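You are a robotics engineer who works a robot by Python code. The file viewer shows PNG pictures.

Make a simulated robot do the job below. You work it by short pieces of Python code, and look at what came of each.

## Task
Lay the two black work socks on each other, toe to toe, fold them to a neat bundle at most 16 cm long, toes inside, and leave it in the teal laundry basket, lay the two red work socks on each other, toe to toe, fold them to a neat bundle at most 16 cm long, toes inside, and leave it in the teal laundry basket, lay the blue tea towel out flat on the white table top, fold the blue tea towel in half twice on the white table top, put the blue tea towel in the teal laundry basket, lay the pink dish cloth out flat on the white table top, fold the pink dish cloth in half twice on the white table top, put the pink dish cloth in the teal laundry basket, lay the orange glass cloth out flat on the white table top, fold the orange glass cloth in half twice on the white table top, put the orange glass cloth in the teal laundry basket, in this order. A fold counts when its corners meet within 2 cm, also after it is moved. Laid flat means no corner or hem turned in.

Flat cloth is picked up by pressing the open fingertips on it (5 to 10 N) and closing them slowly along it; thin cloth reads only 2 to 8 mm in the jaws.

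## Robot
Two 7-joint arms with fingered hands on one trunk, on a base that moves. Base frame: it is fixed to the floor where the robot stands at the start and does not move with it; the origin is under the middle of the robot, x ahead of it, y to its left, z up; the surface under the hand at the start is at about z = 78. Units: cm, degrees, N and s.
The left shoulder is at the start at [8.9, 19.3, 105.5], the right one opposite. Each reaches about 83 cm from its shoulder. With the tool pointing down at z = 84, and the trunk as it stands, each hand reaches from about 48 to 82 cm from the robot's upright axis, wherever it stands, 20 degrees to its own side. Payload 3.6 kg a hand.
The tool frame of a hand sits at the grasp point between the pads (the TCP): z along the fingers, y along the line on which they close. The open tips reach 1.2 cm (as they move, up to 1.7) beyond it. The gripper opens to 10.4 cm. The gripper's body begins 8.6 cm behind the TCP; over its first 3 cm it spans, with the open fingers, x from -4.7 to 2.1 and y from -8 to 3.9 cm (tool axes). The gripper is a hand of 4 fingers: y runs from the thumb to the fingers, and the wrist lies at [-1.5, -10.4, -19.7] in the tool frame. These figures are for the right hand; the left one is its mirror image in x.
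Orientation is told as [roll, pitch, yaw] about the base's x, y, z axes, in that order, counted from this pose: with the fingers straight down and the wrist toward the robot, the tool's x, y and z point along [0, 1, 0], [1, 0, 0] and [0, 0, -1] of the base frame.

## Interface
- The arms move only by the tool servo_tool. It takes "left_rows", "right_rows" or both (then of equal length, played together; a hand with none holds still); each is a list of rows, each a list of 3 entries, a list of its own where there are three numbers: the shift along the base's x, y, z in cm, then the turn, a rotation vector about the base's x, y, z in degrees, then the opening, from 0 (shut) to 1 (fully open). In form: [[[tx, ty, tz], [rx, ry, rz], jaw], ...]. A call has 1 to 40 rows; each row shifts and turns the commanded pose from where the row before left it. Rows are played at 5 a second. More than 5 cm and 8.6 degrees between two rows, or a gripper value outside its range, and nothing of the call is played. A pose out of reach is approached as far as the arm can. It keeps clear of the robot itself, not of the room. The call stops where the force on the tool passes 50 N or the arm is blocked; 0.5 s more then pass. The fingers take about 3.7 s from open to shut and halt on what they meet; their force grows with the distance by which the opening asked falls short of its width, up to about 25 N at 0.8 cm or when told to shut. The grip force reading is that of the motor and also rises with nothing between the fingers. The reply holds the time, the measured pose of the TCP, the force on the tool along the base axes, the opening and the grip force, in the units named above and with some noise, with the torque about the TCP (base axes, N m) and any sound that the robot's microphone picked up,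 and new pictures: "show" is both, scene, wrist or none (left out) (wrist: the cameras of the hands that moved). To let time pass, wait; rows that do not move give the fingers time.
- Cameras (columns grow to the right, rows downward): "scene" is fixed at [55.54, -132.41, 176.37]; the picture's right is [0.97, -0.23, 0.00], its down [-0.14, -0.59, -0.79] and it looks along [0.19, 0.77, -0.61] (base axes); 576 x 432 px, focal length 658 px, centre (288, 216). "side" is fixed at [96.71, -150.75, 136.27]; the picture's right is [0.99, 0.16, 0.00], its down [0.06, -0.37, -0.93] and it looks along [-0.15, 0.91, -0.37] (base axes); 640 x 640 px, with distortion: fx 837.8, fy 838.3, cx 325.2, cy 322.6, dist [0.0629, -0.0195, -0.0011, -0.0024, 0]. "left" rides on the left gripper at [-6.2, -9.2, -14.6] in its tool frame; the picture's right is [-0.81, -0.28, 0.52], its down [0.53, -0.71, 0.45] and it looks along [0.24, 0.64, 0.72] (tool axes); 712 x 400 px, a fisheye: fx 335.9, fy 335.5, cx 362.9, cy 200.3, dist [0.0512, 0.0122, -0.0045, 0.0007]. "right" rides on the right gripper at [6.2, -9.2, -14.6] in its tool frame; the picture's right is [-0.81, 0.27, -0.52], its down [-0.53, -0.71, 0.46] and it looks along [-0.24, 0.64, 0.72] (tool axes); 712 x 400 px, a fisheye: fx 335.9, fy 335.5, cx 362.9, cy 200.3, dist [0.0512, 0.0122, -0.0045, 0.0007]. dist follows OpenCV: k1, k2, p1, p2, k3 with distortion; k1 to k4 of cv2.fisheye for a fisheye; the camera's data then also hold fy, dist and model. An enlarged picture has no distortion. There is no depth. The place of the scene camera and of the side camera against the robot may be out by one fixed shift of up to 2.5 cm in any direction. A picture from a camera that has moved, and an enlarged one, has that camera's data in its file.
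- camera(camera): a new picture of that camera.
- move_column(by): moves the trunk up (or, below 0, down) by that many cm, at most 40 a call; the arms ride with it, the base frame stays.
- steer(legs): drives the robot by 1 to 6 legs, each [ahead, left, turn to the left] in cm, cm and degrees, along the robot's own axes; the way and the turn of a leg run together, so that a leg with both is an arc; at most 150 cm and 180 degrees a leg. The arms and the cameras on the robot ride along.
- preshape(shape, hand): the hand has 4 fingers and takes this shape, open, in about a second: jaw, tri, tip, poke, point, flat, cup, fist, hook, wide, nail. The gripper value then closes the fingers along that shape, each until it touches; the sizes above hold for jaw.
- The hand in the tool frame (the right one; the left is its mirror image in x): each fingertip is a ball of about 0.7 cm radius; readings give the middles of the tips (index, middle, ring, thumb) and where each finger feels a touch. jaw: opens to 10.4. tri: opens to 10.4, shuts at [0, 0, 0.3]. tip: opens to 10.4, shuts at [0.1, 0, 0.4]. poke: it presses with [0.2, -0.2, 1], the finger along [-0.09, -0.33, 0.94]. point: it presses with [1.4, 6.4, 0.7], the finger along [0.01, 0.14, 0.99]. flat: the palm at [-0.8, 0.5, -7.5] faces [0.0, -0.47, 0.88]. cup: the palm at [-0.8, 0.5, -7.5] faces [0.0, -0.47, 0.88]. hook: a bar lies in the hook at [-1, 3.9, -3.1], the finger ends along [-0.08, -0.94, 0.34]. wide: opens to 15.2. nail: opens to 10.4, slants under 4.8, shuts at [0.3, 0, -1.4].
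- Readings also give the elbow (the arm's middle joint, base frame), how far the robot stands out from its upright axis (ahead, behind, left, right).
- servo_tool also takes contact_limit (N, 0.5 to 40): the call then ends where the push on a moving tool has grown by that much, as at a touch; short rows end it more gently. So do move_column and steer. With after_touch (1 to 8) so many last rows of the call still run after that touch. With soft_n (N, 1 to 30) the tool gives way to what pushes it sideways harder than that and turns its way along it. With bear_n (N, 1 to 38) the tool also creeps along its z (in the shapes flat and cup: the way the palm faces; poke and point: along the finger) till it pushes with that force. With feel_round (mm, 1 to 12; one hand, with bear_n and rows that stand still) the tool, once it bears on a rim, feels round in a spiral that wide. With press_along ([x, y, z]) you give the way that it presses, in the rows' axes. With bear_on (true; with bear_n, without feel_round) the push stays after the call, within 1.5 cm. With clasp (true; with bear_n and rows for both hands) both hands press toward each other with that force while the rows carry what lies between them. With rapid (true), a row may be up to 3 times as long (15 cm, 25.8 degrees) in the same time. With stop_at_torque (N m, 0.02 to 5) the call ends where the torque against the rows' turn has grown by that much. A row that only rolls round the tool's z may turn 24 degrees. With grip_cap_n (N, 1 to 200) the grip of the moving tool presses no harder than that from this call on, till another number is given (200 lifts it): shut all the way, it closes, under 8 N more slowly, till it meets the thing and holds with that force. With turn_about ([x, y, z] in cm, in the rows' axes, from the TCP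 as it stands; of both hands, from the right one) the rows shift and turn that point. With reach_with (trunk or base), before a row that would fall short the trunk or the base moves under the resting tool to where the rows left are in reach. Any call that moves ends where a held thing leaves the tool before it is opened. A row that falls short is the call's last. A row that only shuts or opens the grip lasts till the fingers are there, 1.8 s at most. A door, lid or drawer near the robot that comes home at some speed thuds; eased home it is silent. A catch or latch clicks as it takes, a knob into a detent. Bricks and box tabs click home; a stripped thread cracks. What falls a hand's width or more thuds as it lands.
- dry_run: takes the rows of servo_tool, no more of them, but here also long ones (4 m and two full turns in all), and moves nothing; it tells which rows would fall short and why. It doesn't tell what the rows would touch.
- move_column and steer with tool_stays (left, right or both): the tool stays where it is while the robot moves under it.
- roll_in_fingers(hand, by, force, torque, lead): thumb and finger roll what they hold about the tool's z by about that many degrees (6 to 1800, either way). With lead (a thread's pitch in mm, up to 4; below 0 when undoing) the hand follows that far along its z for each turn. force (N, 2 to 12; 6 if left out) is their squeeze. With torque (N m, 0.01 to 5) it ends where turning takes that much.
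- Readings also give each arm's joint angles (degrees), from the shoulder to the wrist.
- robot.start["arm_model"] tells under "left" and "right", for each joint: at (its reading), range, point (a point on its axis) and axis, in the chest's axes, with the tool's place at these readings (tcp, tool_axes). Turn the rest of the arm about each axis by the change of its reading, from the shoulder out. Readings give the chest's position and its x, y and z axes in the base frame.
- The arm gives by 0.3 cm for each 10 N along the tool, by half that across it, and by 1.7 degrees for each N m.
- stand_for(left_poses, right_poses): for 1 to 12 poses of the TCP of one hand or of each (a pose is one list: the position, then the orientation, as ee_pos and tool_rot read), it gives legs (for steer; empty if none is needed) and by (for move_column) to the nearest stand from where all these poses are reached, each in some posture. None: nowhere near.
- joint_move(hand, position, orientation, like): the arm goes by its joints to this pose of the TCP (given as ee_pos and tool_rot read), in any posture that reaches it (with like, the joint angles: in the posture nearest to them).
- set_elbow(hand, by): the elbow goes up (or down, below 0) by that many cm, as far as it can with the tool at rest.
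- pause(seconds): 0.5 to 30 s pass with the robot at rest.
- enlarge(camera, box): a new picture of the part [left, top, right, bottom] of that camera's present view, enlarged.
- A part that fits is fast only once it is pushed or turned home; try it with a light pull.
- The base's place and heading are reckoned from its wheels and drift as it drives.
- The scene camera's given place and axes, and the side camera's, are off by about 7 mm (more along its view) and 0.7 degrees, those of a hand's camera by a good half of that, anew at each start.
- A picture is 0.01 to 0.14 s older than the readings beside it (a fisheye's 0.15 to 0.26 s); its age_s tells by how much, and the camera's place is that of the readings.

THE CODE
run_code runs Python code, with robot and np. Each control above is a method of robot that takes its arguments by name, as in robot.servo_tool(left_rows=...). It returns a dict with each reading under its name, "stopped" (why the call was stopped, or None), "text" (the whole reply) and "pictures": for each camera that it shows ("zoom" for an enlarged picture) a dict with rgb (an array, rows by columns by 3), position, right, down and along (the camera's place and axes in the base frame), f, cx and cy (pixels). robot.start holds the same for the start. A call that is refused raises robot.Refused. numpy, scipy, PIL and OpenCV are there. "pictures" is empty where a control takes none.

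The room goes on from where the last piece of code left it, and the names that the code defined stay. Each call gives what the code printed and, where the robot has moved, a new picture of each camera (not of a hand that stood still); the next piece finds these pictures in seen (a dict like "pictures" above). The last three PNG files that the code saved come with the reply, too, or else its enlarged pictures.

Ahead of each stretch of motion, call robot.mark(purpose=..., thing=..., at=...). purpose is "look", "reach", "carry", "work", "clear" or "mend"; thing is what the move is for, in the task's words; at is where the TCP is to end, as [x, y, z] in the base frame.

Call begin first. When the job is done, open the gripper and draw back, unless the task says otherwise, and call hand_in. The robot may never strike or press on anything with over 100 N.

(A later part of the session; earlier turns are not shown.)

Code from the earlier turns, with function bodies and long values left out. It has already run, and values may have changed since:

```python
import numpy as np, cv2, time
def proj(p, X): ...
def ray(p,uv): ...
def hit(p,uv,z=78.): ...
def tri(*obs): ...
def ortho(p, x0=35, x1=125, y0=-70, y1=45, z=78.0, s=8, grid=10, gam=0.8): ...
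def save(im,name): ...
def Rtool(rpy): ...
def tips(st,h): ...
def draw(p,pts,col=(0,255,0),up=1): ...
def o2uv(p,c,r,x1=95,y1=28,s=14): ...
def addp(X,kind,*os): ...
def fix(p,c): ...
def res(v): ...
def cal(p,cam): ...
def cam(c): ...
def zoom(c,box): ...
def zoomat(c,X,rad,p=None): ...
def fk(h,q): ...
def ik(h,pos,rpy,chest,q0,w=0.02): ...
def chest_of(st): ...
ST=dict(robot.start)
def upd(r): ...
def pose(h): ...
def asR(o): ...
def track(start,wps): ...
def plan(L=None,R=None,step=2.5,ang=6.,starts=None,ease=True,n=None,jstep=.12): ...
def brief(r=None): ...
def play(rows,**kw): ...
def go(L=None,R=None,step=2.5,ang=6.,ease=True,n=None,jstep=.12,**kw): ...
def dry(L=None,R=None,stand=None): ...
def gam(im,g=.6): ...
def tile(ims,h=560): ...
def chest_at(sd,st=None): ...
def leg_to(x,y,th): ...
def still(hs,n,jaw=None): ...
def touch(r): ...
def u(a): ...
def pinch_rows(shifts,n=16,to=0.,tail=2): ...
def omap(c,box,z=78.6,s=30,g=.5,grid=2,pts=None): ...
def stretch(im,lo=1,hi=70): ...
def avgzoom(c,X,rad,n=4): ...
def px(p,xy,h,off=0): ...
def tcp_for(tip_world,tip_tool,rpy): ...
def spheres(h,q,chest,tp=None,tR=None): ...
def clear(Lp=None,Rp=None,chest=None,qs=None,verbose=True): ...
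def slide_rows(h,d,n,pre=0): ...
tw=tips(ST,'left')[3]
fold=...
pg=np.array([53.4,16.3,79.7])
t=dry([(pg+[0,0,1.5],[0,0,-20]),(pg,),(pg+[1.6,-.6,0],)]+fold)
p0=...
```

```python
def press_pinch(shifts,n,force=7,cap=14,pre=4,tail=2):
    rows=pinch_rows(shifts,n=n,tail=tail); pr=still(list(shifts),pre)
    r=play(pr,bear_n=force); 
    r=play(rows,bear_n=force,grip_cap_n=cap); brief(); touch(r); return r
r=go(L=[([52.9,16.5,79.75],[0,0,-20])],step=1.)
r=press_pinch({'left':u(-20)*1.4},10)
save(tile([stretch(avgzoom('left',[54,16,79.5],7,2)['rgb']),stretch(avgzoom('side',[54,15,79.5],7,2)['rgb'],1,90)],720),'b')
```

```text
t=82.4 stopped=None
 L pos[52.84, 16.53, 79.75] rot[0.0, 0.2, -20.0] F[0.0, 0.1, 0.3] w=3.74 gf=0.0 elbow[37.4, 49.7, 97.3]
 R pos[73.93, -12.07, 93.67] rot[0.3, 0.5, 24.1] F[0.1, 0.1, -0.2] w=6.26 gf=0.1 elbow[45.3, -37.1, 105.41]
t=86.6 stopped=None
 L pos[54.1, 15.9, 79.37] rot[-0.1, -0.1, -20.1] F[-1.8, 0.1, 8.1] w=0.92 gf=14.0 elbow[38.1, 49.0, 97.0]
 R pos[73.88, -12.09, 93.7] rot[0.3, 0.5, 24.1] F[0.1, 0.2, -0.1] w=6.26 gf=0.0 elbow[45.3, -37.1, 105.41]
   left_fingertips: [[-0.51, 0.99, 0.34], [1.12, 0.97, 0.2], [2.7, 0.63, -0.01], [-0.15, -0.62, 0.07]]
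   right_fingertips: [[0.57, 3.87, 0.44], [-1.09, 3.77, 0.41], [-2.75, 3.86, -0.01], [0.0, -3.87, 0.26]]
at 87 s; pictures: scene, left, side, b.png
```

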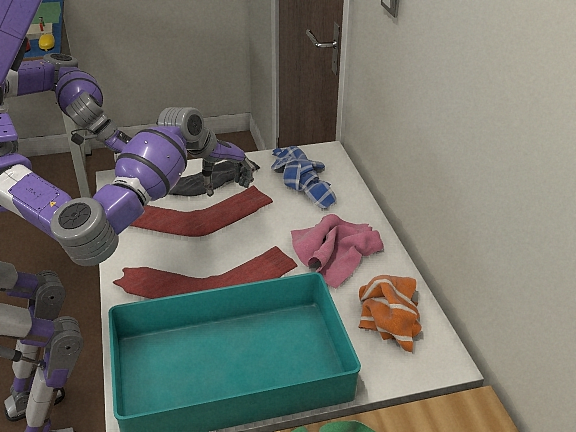

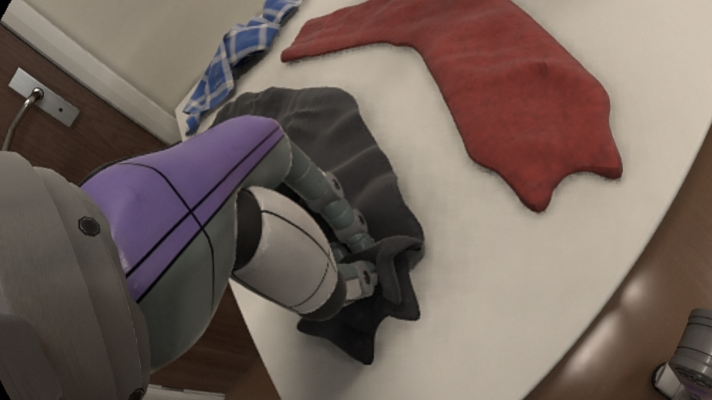

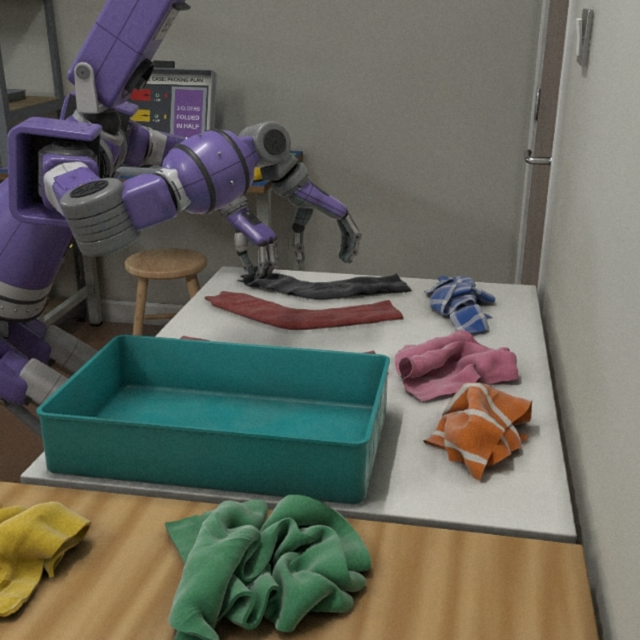

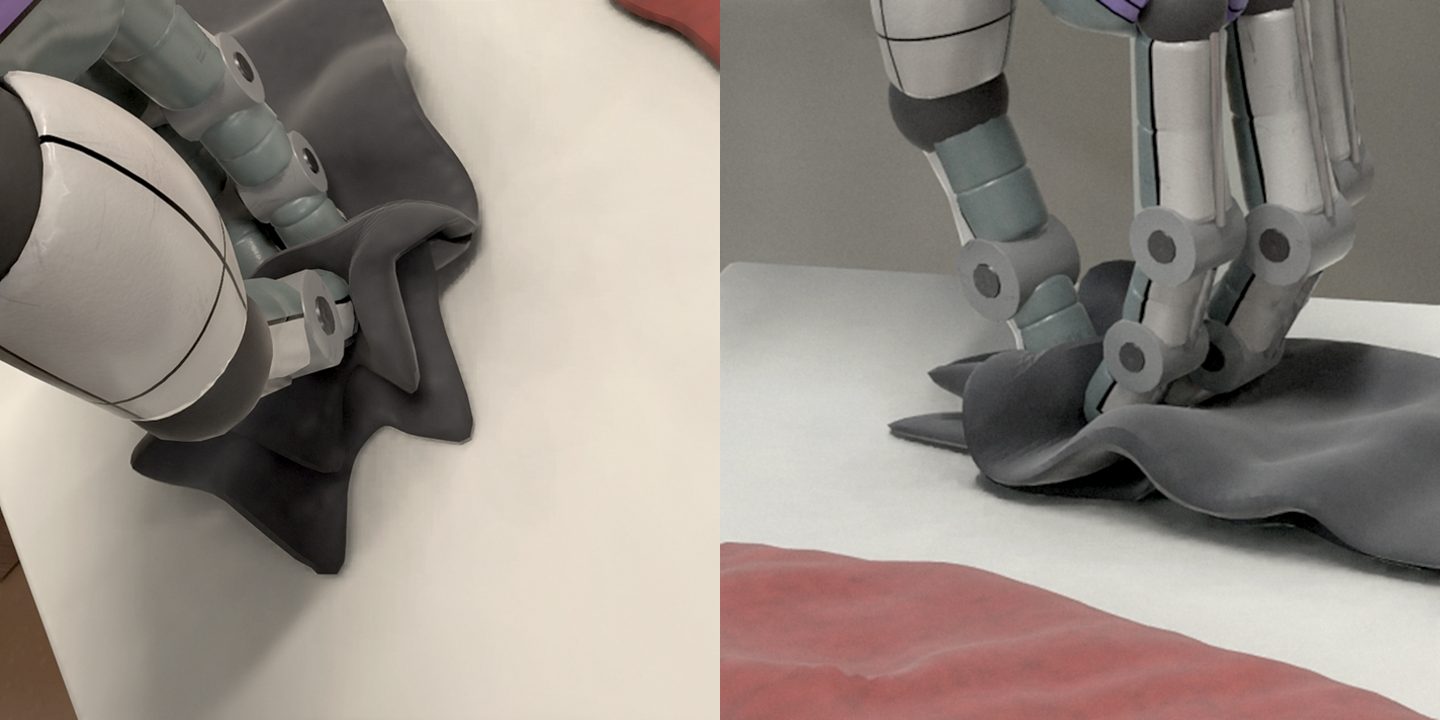

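```python
robot.mark(purpose='work',thing='black work socks (fold toes over)',at=[81.3,16.9,81.6])
r=go(L=[([54.8,15.8,82.5],[0,0,-19])]+fold[:2],step=2.0); touch(r)
save(tile([stretch(avgzoom('side',[66,14,84],22,2)['rgb'],1,90),stretch(avgzoom('right',[66,14,83],20,2)['rgb'],1,90)],720),'b')
```

```text
t=89.4 stopped=None
 L pos[62.07, 14.1, 89.7] rot[0.0, 3.0, -8.0] F[-0.2, -0.1, 0.0] w=0.34 gf=13.9 elbow[44.3, 43.7, 103.1]
 R pos[73.93, -12.06, 93.68] rot[0.3, 0.5, 24.1] F[-0.1, 0.2, -0.3] w=6.26 gf=0.0 elbow[45.3, -37.1, 105.41]
   left_fingertips: [[-0.6, 0.98, 0.44], [1.05, 0.7, 0.27], [2.63, 0.38, -0.01], [-0.09, -0.53, 0.14]]
   right_fingertips: [[0.57, 3.87, 0.44], [-1.09, 3.77, 0.41], [-2.75, 3.86, -0.01], [0.0, -3.87, 0.26]]
at 90 s; pictures: scene, left, side, b.png
```

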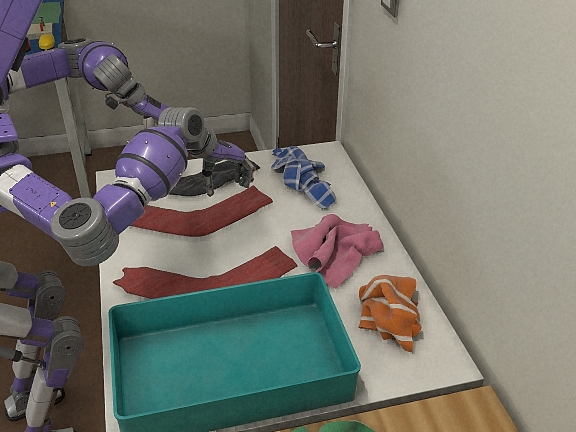

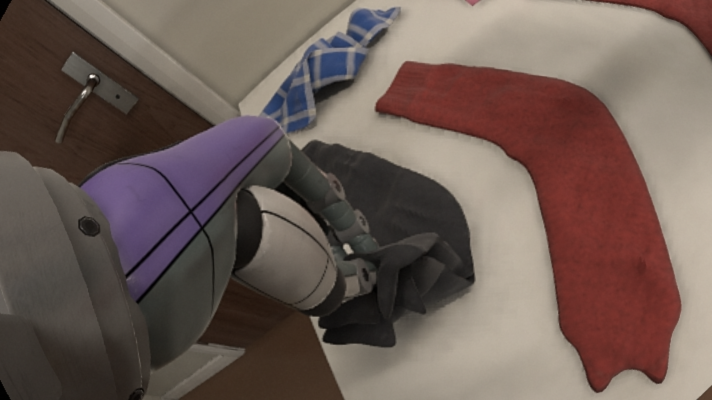

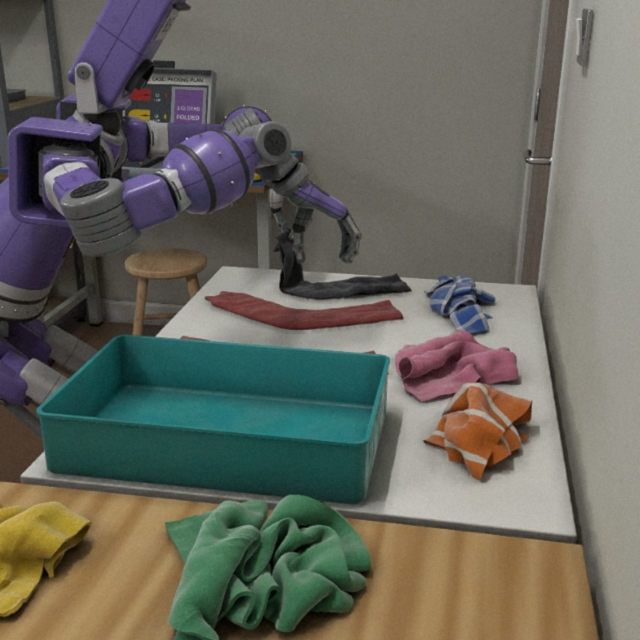

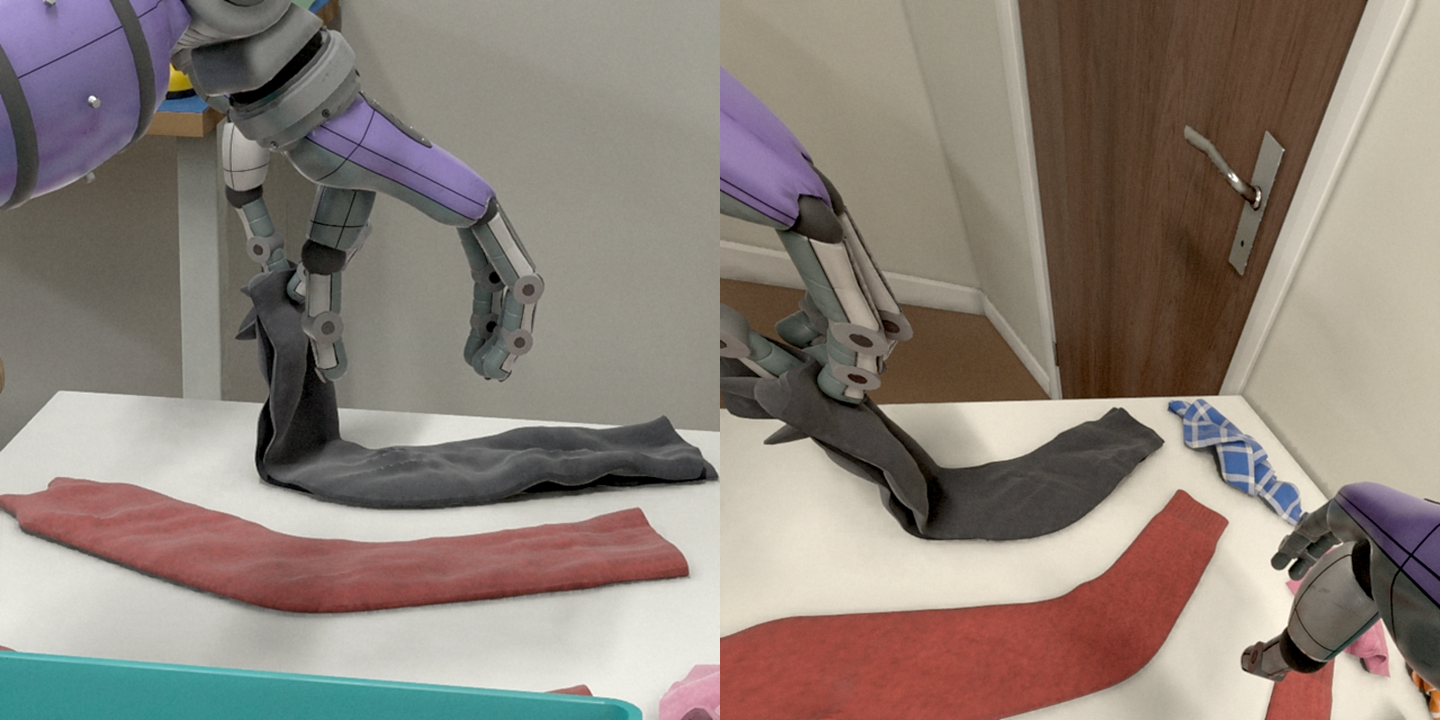

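```python
r=go(L=[([69,13.2,92],[0,7,3]),([76,14.8,89],[0,12,12]),([81,16.7,84.5],[0,15,18]),([82,17.1,82],[0,15,18])],step=2.0); touch(r)
save(tile([stretch(avgzoom('side',[76,15,81],16,2)['rgb'],1,90),stretch(avgzoom('right',[76,15,80],14,2)['rgb'],1,90)],720),'b')
```

```text
t=93.0 stopped=None
 L pos[82.0, 17.14, 81.99] rot[0.1, 15.1, 18.0] F[0.0, -0.1, 0.1] w=0.25 gf=13.9 elbow[49.6, 26.9, 103.7]
 R pos[73.93, -12.08, 93.67] rot[0.3, 0.5, 24.1] F[0.1, 0.1, 0.3] w=6.26 gf=0.0 elbow[45.3, -37.1, 105.41]
   left_fingertips: [[-0.6, 0.98, 0.44], [1.05, 0.7, 0.27], [2.65, 0.34, -0.08], [-0.09, -0.53, 0.14]]
   right_fingertips: [[0.57, 3.87, 0.44], [-1.09, 3.77, 0.41], [-2.75, 3.86, -0.01], [0.0, -3.87, 0.26]]
at 93 s; pictures: scene, left, side, b.png
```

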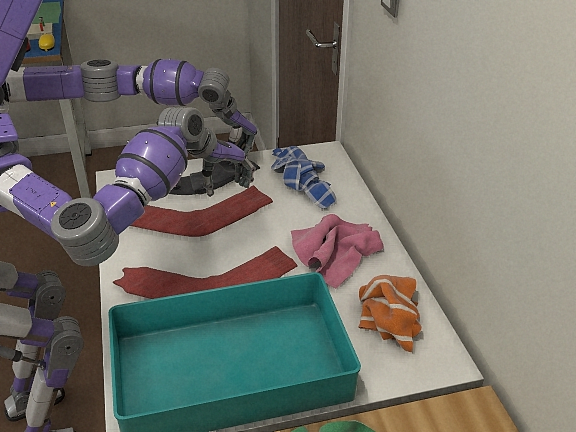

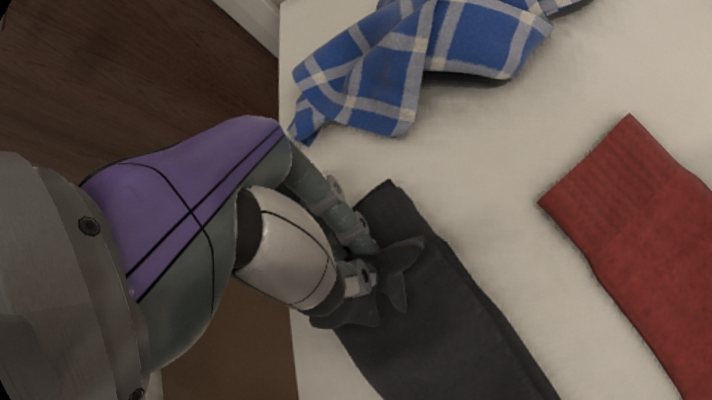

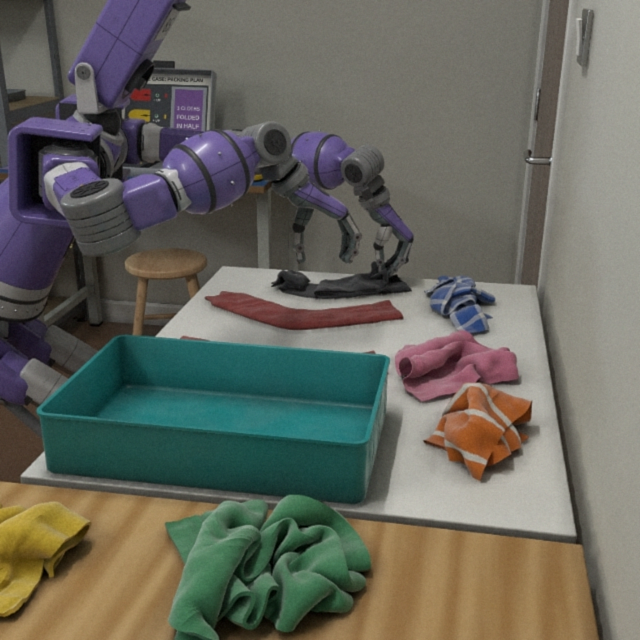

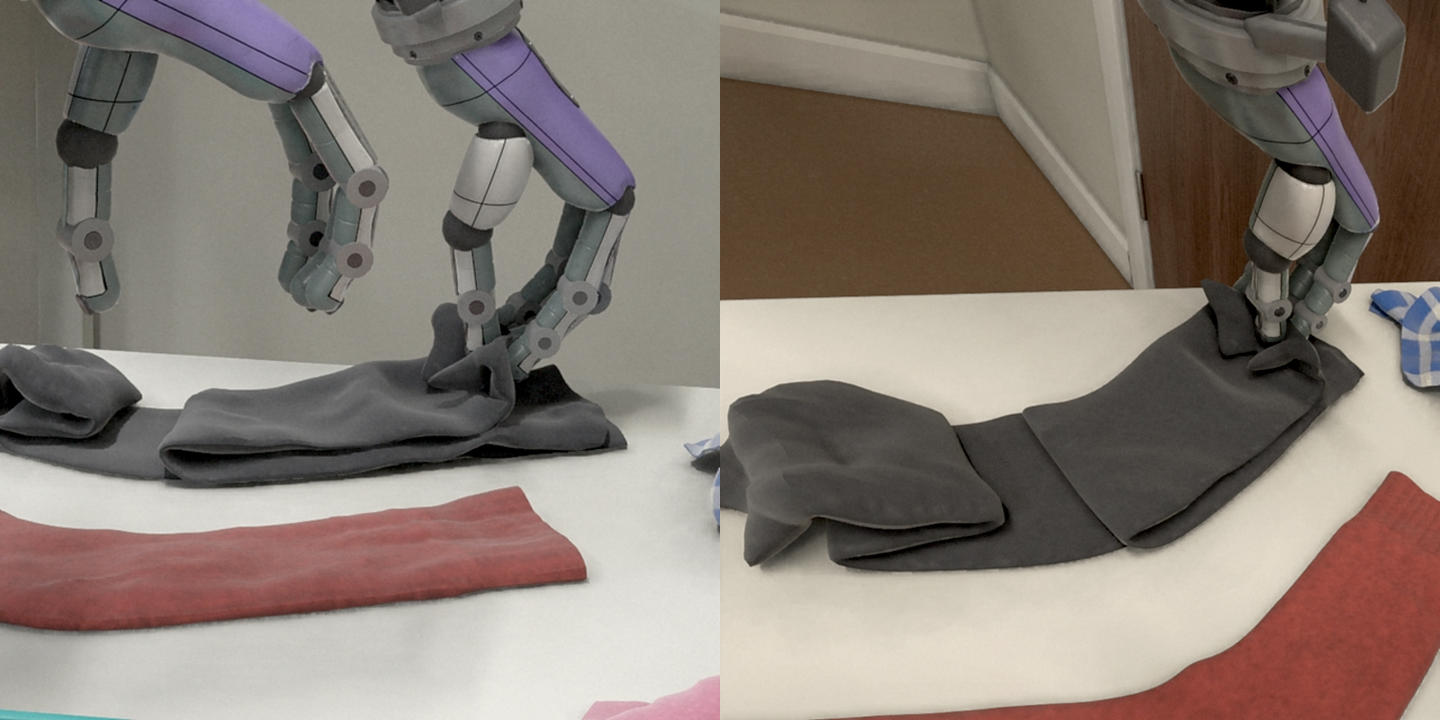

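```python
r=go(L=[([82.4,17.2,80.6],),([82.4,17.2,80.6],None,.28)],step=1.0,jstep=.06,ease=False)
robot.mark(purpose='mend',thing='toe of the lower black sock',at=[59,15,86])
r=go(L=[([82.2,17.2,84],None,.3),([74,16.5,89],[0,5,5],.4),([60,15.5,88],[0,-10,-15],.45)],step=3)
A=[avgzoom(c,[61,14,80],9,3) for c in ('side','right','left')]
save(tile([stretch(a['rgb'],1,90) for a in A],640),'a')
save(tile([omap('left',(48,76,2,26),z=79.5,s=25),stretch(avgzoom('side',[72,15,81],18,2)['rgb'],1,90)],700),'b')
```

```text
t=95.8 stopped=None
 L pos[82.34, 17.2, 80.61] rot[0.1, 15.1, 18.0] F[-0.3, -0.1, 0.3] w=2.68 gf=0.1 elbow[49.6, 25.9, 103.1]
 R pos[73.93, -12.08, 93.67] rot[0.3, 0.5, 24.1] F[0.1, 0.2, 0.3] w=6.26 gf=0.0 elbow[45.3, -37.1, 105.41]
t=98.6 stopped=None
 L pos[60.03, 15.47, 87.99] rot[-0.1, -10.0, -15.0] F[0.2, 0.4, 0.2] w=4.5 gf=0.0 elbow[40.2, 48.5, 103.0]
 R pos[73.94, -12.06, 93.67] rot[0.3, 0.5, 24.1] F[0.2, 0.0, 0.0] w=6.26 gf=0.0 elbow[45.3, -37.1, 105.41]
at 99 s; pictures: scene, left, side, a.png, b.png
```

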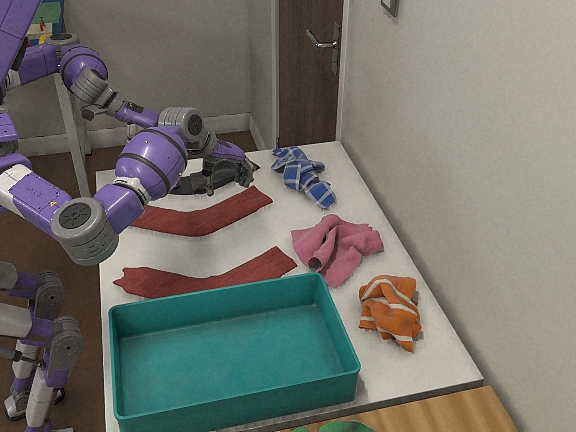

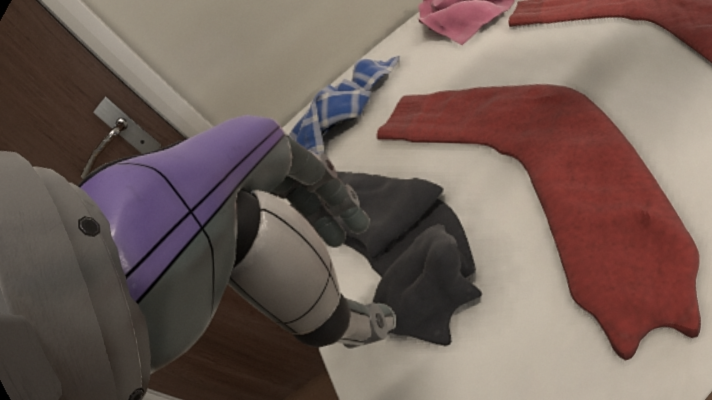

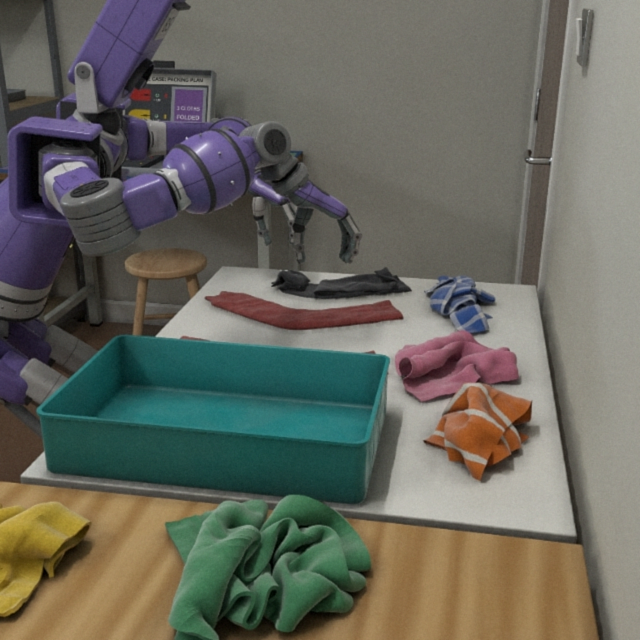

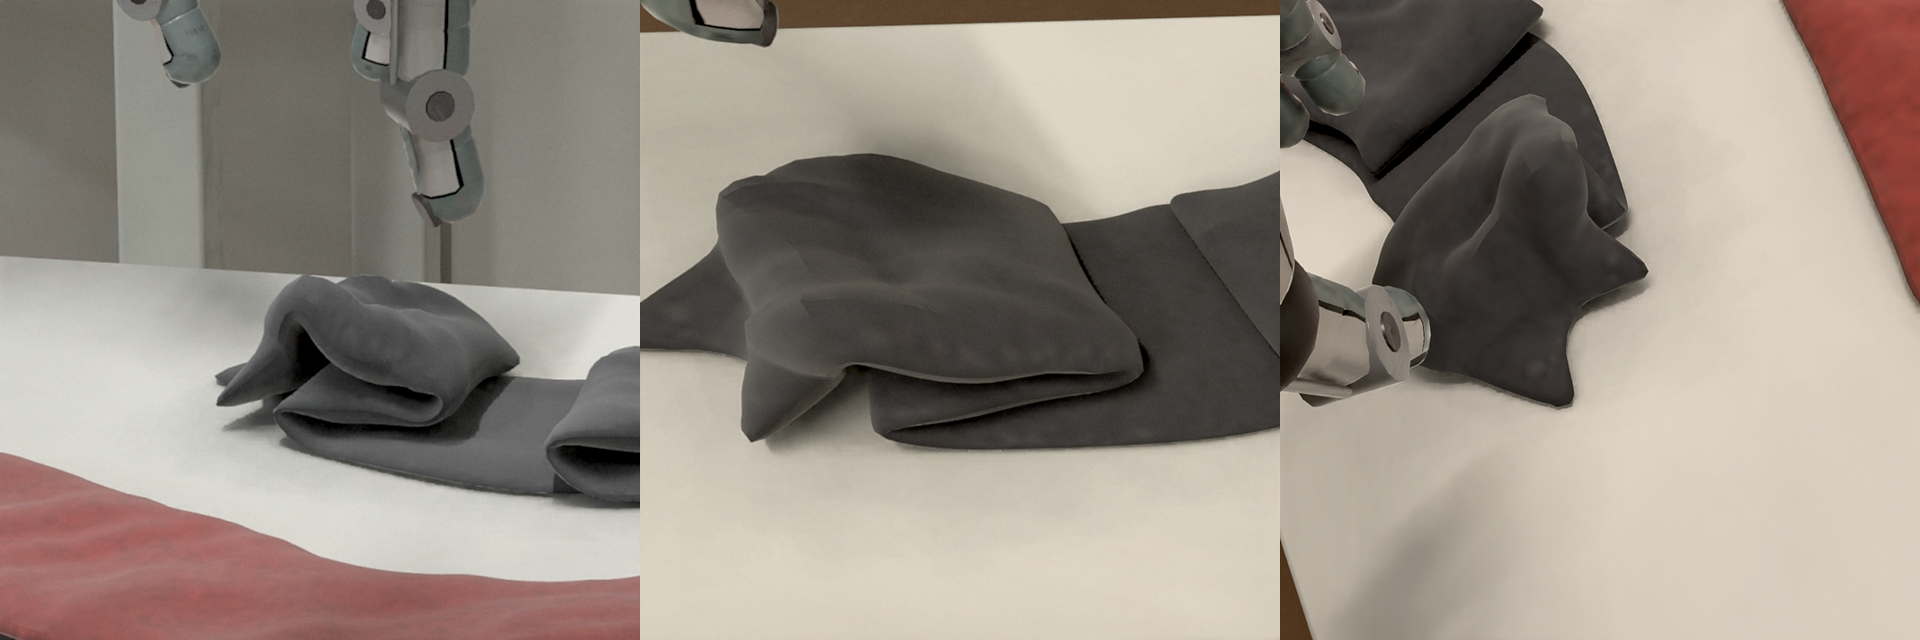

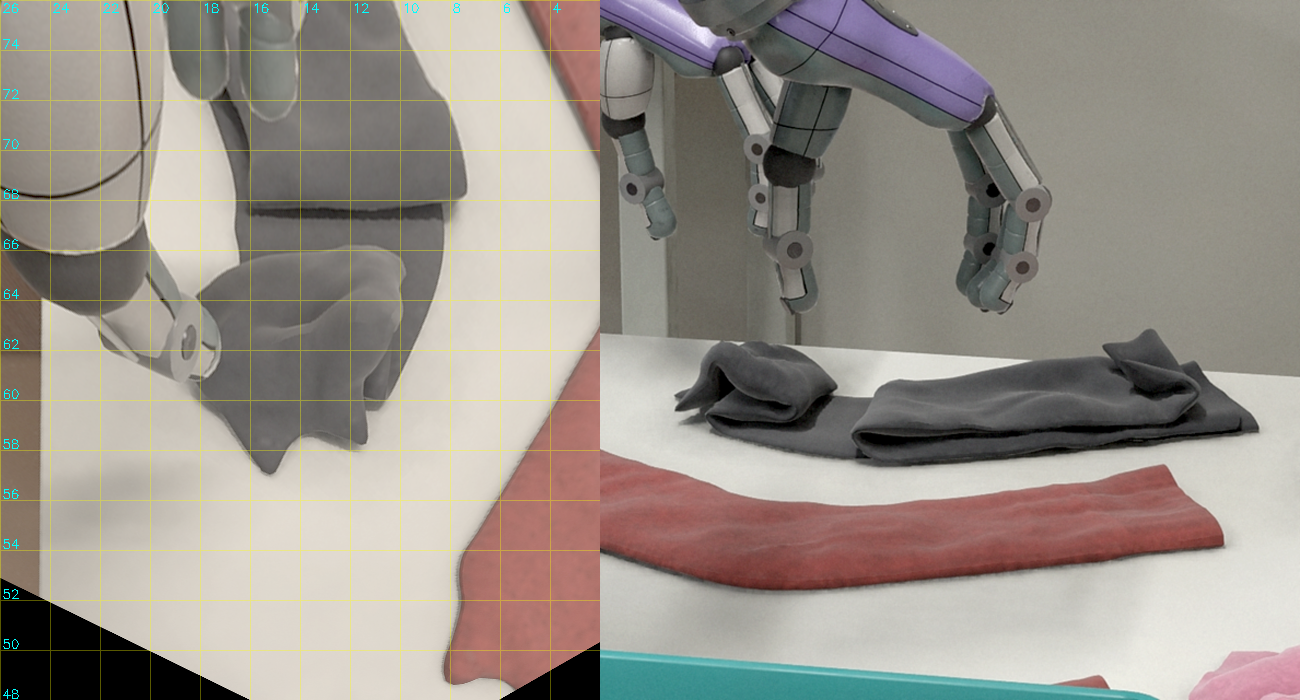

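```python
print('prong R',tri((A[0],px(A[0],(219,404),640)),(A[1],px(A[1],(755,441),640,640)),(A[2],px(A[2],(1646,272),640,1280))))
print('prong L',tri((A[0],px(A[0],(216,378),640)),(A[2],px(A[2],(1567,406),640,1280))))
print('crest',tri((A[0],px(A[0],(305,280),640)),(A[1],px(A[1],(790,305),640,640)),(A[2],px(A[2],(1540,140),640,1280))))
print('crest2',tri((A[1],px(A[1],(735,190),640,640)),(A[0],px(A[0],(372,277),640))))
print([hit(A[2],px(A[2],(1485,235),640,1280),z).round(1) for z in (80,81)])
Tt=[avgzoom(c,[82,17,80],6,3) for c in ('side','right')]
save(tile([stretch(a['rgb'],1,90) for a in Tt],640),'a')
```

```text
prong R (array([58.74, 11.41, 78.6 ]), [0.07, 0.09, 0.04])
prong L (array([57.76, 15.54, 77.84]), [0.02, 0.02])
crest (array([61.16, 11.23, 82.69]), [0.4, 0.45, 0.25])
crest2 (array([61.4 , 17.47, 80.27]), [0.42, 0.42])
[array([62.3, 14.2, 80. ]), array([61.5, 14.1, 81. ])]
at 99 s; pictures: a.png
```

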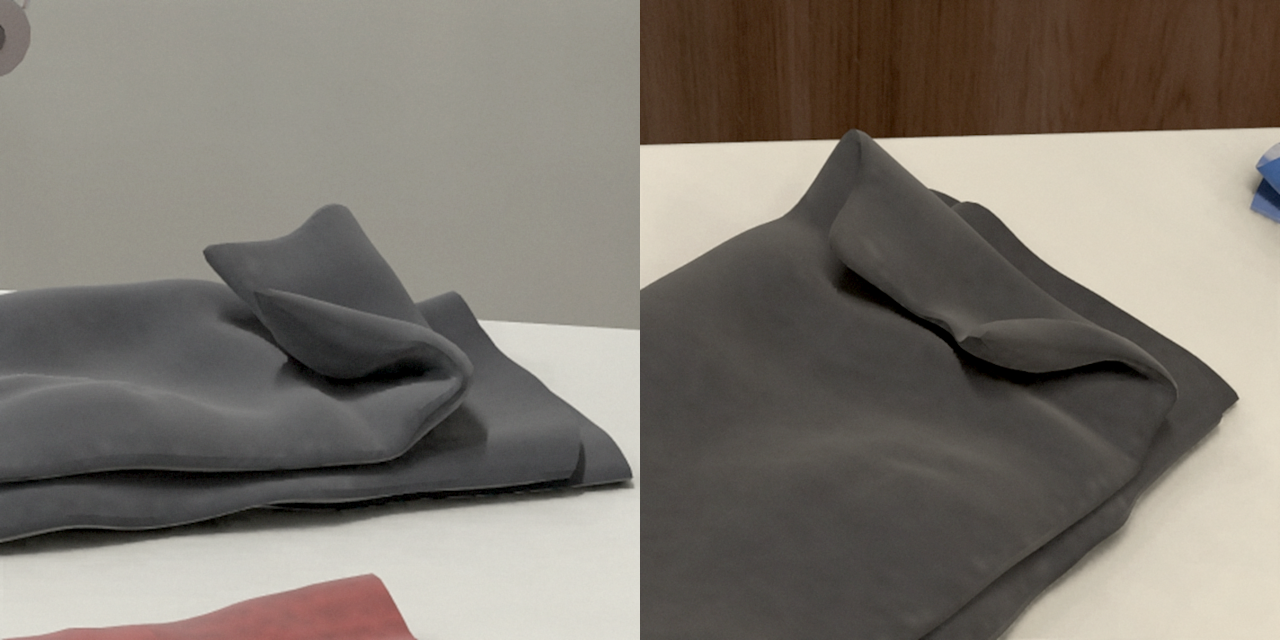

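```python
robot.mark(purpose='mend',thing='toe of the lower black sock',at=[61.1,13.6,80.0])
r=go(L=[([61.1,13.6,83],[0,0,0],.31),([61.1,13.6,80.0],)],step=1.8)
r=play(pinch_rows({'left':[0,0,0]},n=7),grip_cap_n=14); brief()
r=go(L=[([61,13.5,85],),([64,13.2,91],)],step=2.2); touch(r)
save(tile([stretch(avgzoom('side',[68,14,84],20,2)['rgb'],1,90),stretch(avgzoom('right',[68,14,83],18,2)['rgb'],1,90)],720),'b')
```

```text
t=100.4 stopped=None
 L pos[61.11, 13.58, 80.02] rot[0.3, 0.0, -0.1] F[-0.1, 0.1, 0.6] w=3.19 gf=0.2 elbow[43.9, 43.2, 99.3]
 R pos[73.94, -12.05, 93.67] rot[0.3, 0.5, 24.1] F[0.4, 0.0, 0.1] w=6.26 gf=0.1 elbow[45.3, -37.1, 105.41]
t=102.8 stopped=None
 L pos[61.11, 13.59, 80.03] rot[0.3, 0.0, -0.1] F[0.0, 0.1, 0.5] w=0.77 gf=14.0 elbow[43.9, 43.2, 99.3]
 R pos[73.94, -12.05, 93.67] rot[0.3, 0.5, 24.1] F[0.4, 0.0, 0.3] w=6.26 gf=0.2 elbow[45.3, -37.1, 105.41]
t=104.6 stopped=None
 L pos[64.0, 13.13, 91.02] rot[0.3, 0.1, -0.1] F[0.0, 0.1, 0.0] w=0.77 gf=14.1 elbow[45.5, 41.8, 105.3]
 R pos[73.94, -12.05, 93.66] rot[0.3, 0.5, 24.1] F[0.5, 0.0, 0.1] w=6.26 gf=0.0 elbow[45.3, -37.1, 105.5]
   left_fingertips: [[-0.43, 1.06, 0.29], [1.2, 0.82, 0.21], [2.88, 0.51, 0.06], [-0.06, -0.43, 0.03]]
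   right_fingertips: [[0.57, 3.87, 0.44], [-1.09, 3.77, 0.41], [-2.75, 3.86, -0.01], [0.0, -3.87, 0.26]]
at 105 s; pictures: scene, left, side, b.png
```

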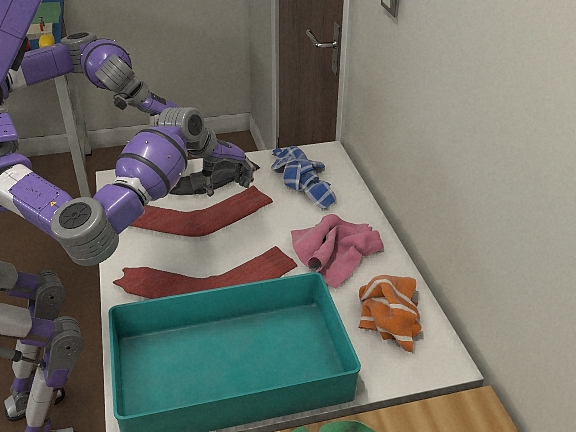

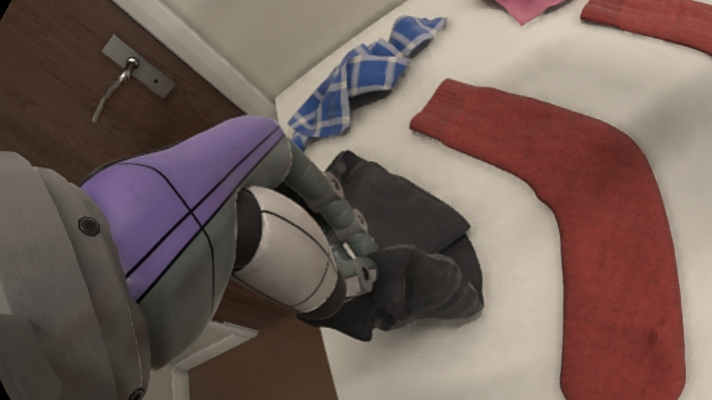

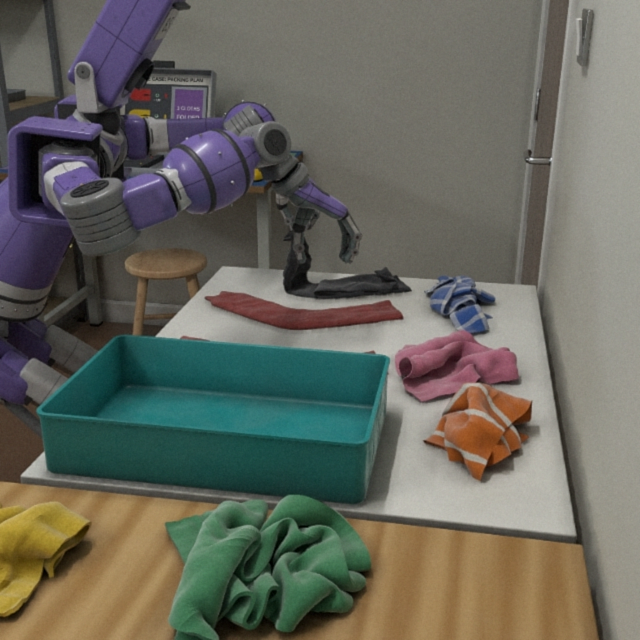

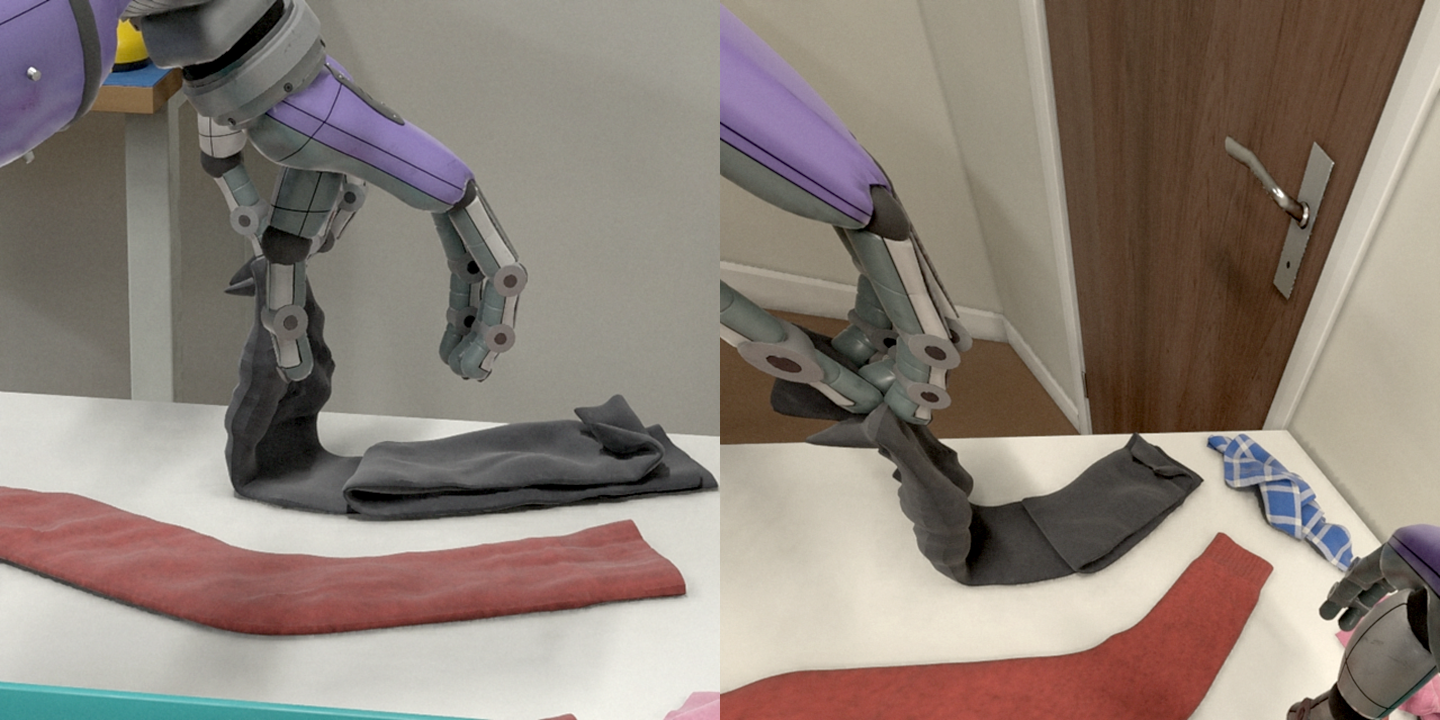

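```python
robot.mark(purpose='work',thing='black work socks (fold toes over)',at=[81.5,16.9,81.6])
r=go(L=[([69,13.2,92.5],[0,5,5]),([76,14.8,89.5],[0,12,12]),([80.7,16.6,85],[0,15,18]),([81.6,17,82.4],[0,15,18])],step=2.0)
save(tile([stretch(avgzoom('side',[76,15,81],14,2)['rgb'],1,90),stretch(avgzoom('right',[76,15,80],13,2)['rgb'],1,90)],720),'b')
```

```text
t=107.7 stopped=None
 L pos[81.56, 17.1, 82.33] rot[-0.2, 15.0, 18.3] F[-0.2, -0.1, 0.4] w=0.77 gf=13.4 elbow[49.6, 28.1, 103.9]
 R pos[73.94, -12.04, 93.68] rot[0.3, 0.5, 24.1] F[0.5, 0.0, 0.4] w=6.26 gf=0.0 elbow[45.3, -37.1, 105.4]
at 108 s; pictures: scene, left, side, b.png
```

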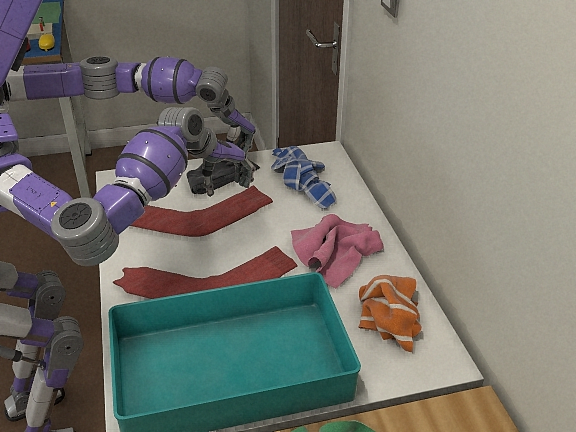

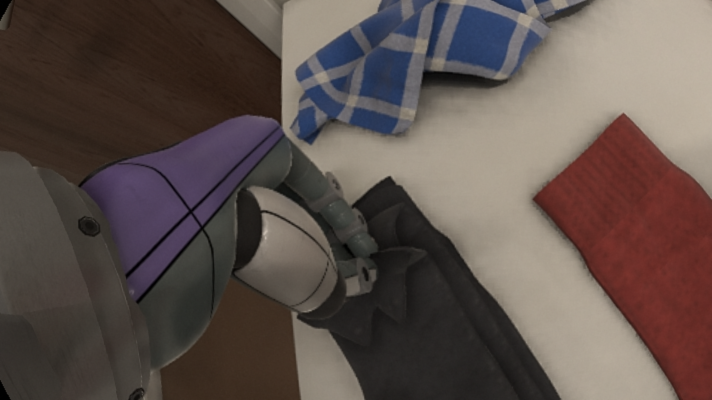

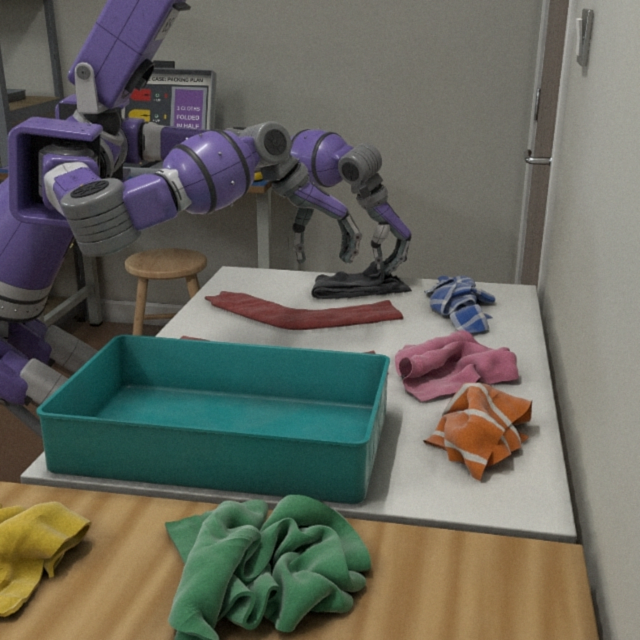

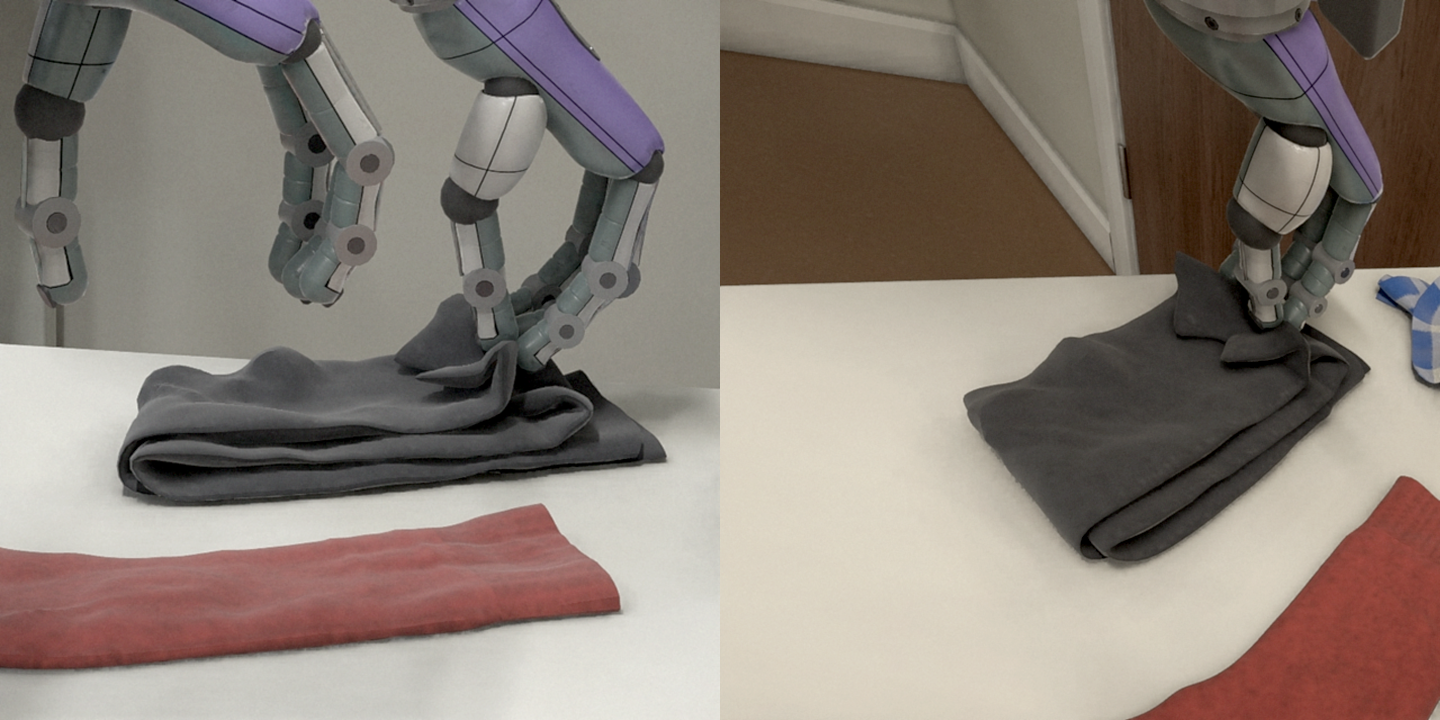

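```python
r=go(L=[([82.0,17.1,81.1],),([82.0,17.1,81.1],None,.26)],step=1.0,jstep=.06,ease=False)
robot.mark(purpose='reach',thing='heel fold of the black work socks',at=[68,12.7,80])
Lw=[([81.8,17.2,85],None,.3),([72,24,92],[0,5,5],.4),([62,32,94],[0,0,-5],.5),([60,34,94],[0,0,-5],.5)]
Rw=[([73.8,-11.5,93.6],),([72,-5,92],),([69,6,88],[0,-8,14],.42),([67.5,12.0,85],[0,-12,10],.4)]
for a,b in zip(Lw,Rw): clear((a[0],a[1] if a[1] is not None else [0,15,18]),(b[0],b[1] if len(b)>1 else [0,0,24]))
t=dry(Lw,Rw); print(t)
if t.startswith('every'):
    r=go(L=Lw,R=Rw,step=3)
    save(tile([omap('right',(62,90,2,26),z=79.3,s=25,pts=tips(ST,'right')),stretch(avgzoom('side',[76,15,81],14,2)['rgb'],1,90)],700),'b')
```

```text
t=109.6 stopped=None
 L pos[82.03, 17.07, 81.09] rot[-0.2, 14.9, 18.3] F[-0.1, 0.1, 0.4] w=2.81 gf=0.1 elbow[49.6, 26.9, 103.4]
 R pos[73.94, -12.05, 93.67] rot[0.3, 0.5, 24.1] F[0.3, -0.1, 0.2] w=6.26 gf=0.1 elbow[45.3, -37.1, 105.4]
gap (15.3, 'cam', 'knuckle') lowest (87.9, 'left', 'knuckle') err 0.0 0.0
gap (14.7, 'cam', 'cam') lowest (95.5, 'left', 'knuckle') err 0.0 0.0
gap (12.8, 'cam', 'cam') lowest (92.6, 'right', 'knuckle') err 0.0 0.0
gap (11.5, 'cam', 'cam') lowest (88.8, 'right', 'knuckle') err 0.0 0.0
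every row is in reach
left fingertips at the last pose, as now bent (base frame): [[61.9, 33.2, 93.6], [62.1, 34.9, 93.6], [62.3, 36.6, 94.0], [57.9, 34.2, 93.7]]
right fingertips at the last pose, as now bent (base frame): [[71.1, 13.3, 85.4], [71.4, 11.6, 85.4], [71.7, 10.0, 85.8], [63.8, 11.4, 83.9]]
t=113.0 stopped=None
 L pos[59.97, 34.01, 94.09] rot[-0.2, 0.0, -5.0] F[-0.1, -0.1, 0.0] w=5.13 gf=0.0 elbow[29.2, 55.6, 106.5]
 R pos[67.5, 12.07, 84.97] rot[0.1, -11.7, 9.7] F[-0.3, -0.2, 0.5] w=4.25 gf=0.1 elbow[57.0, -20.5, 99.3]
at 113 s; pictures: scene, right, left, side, b.png
```

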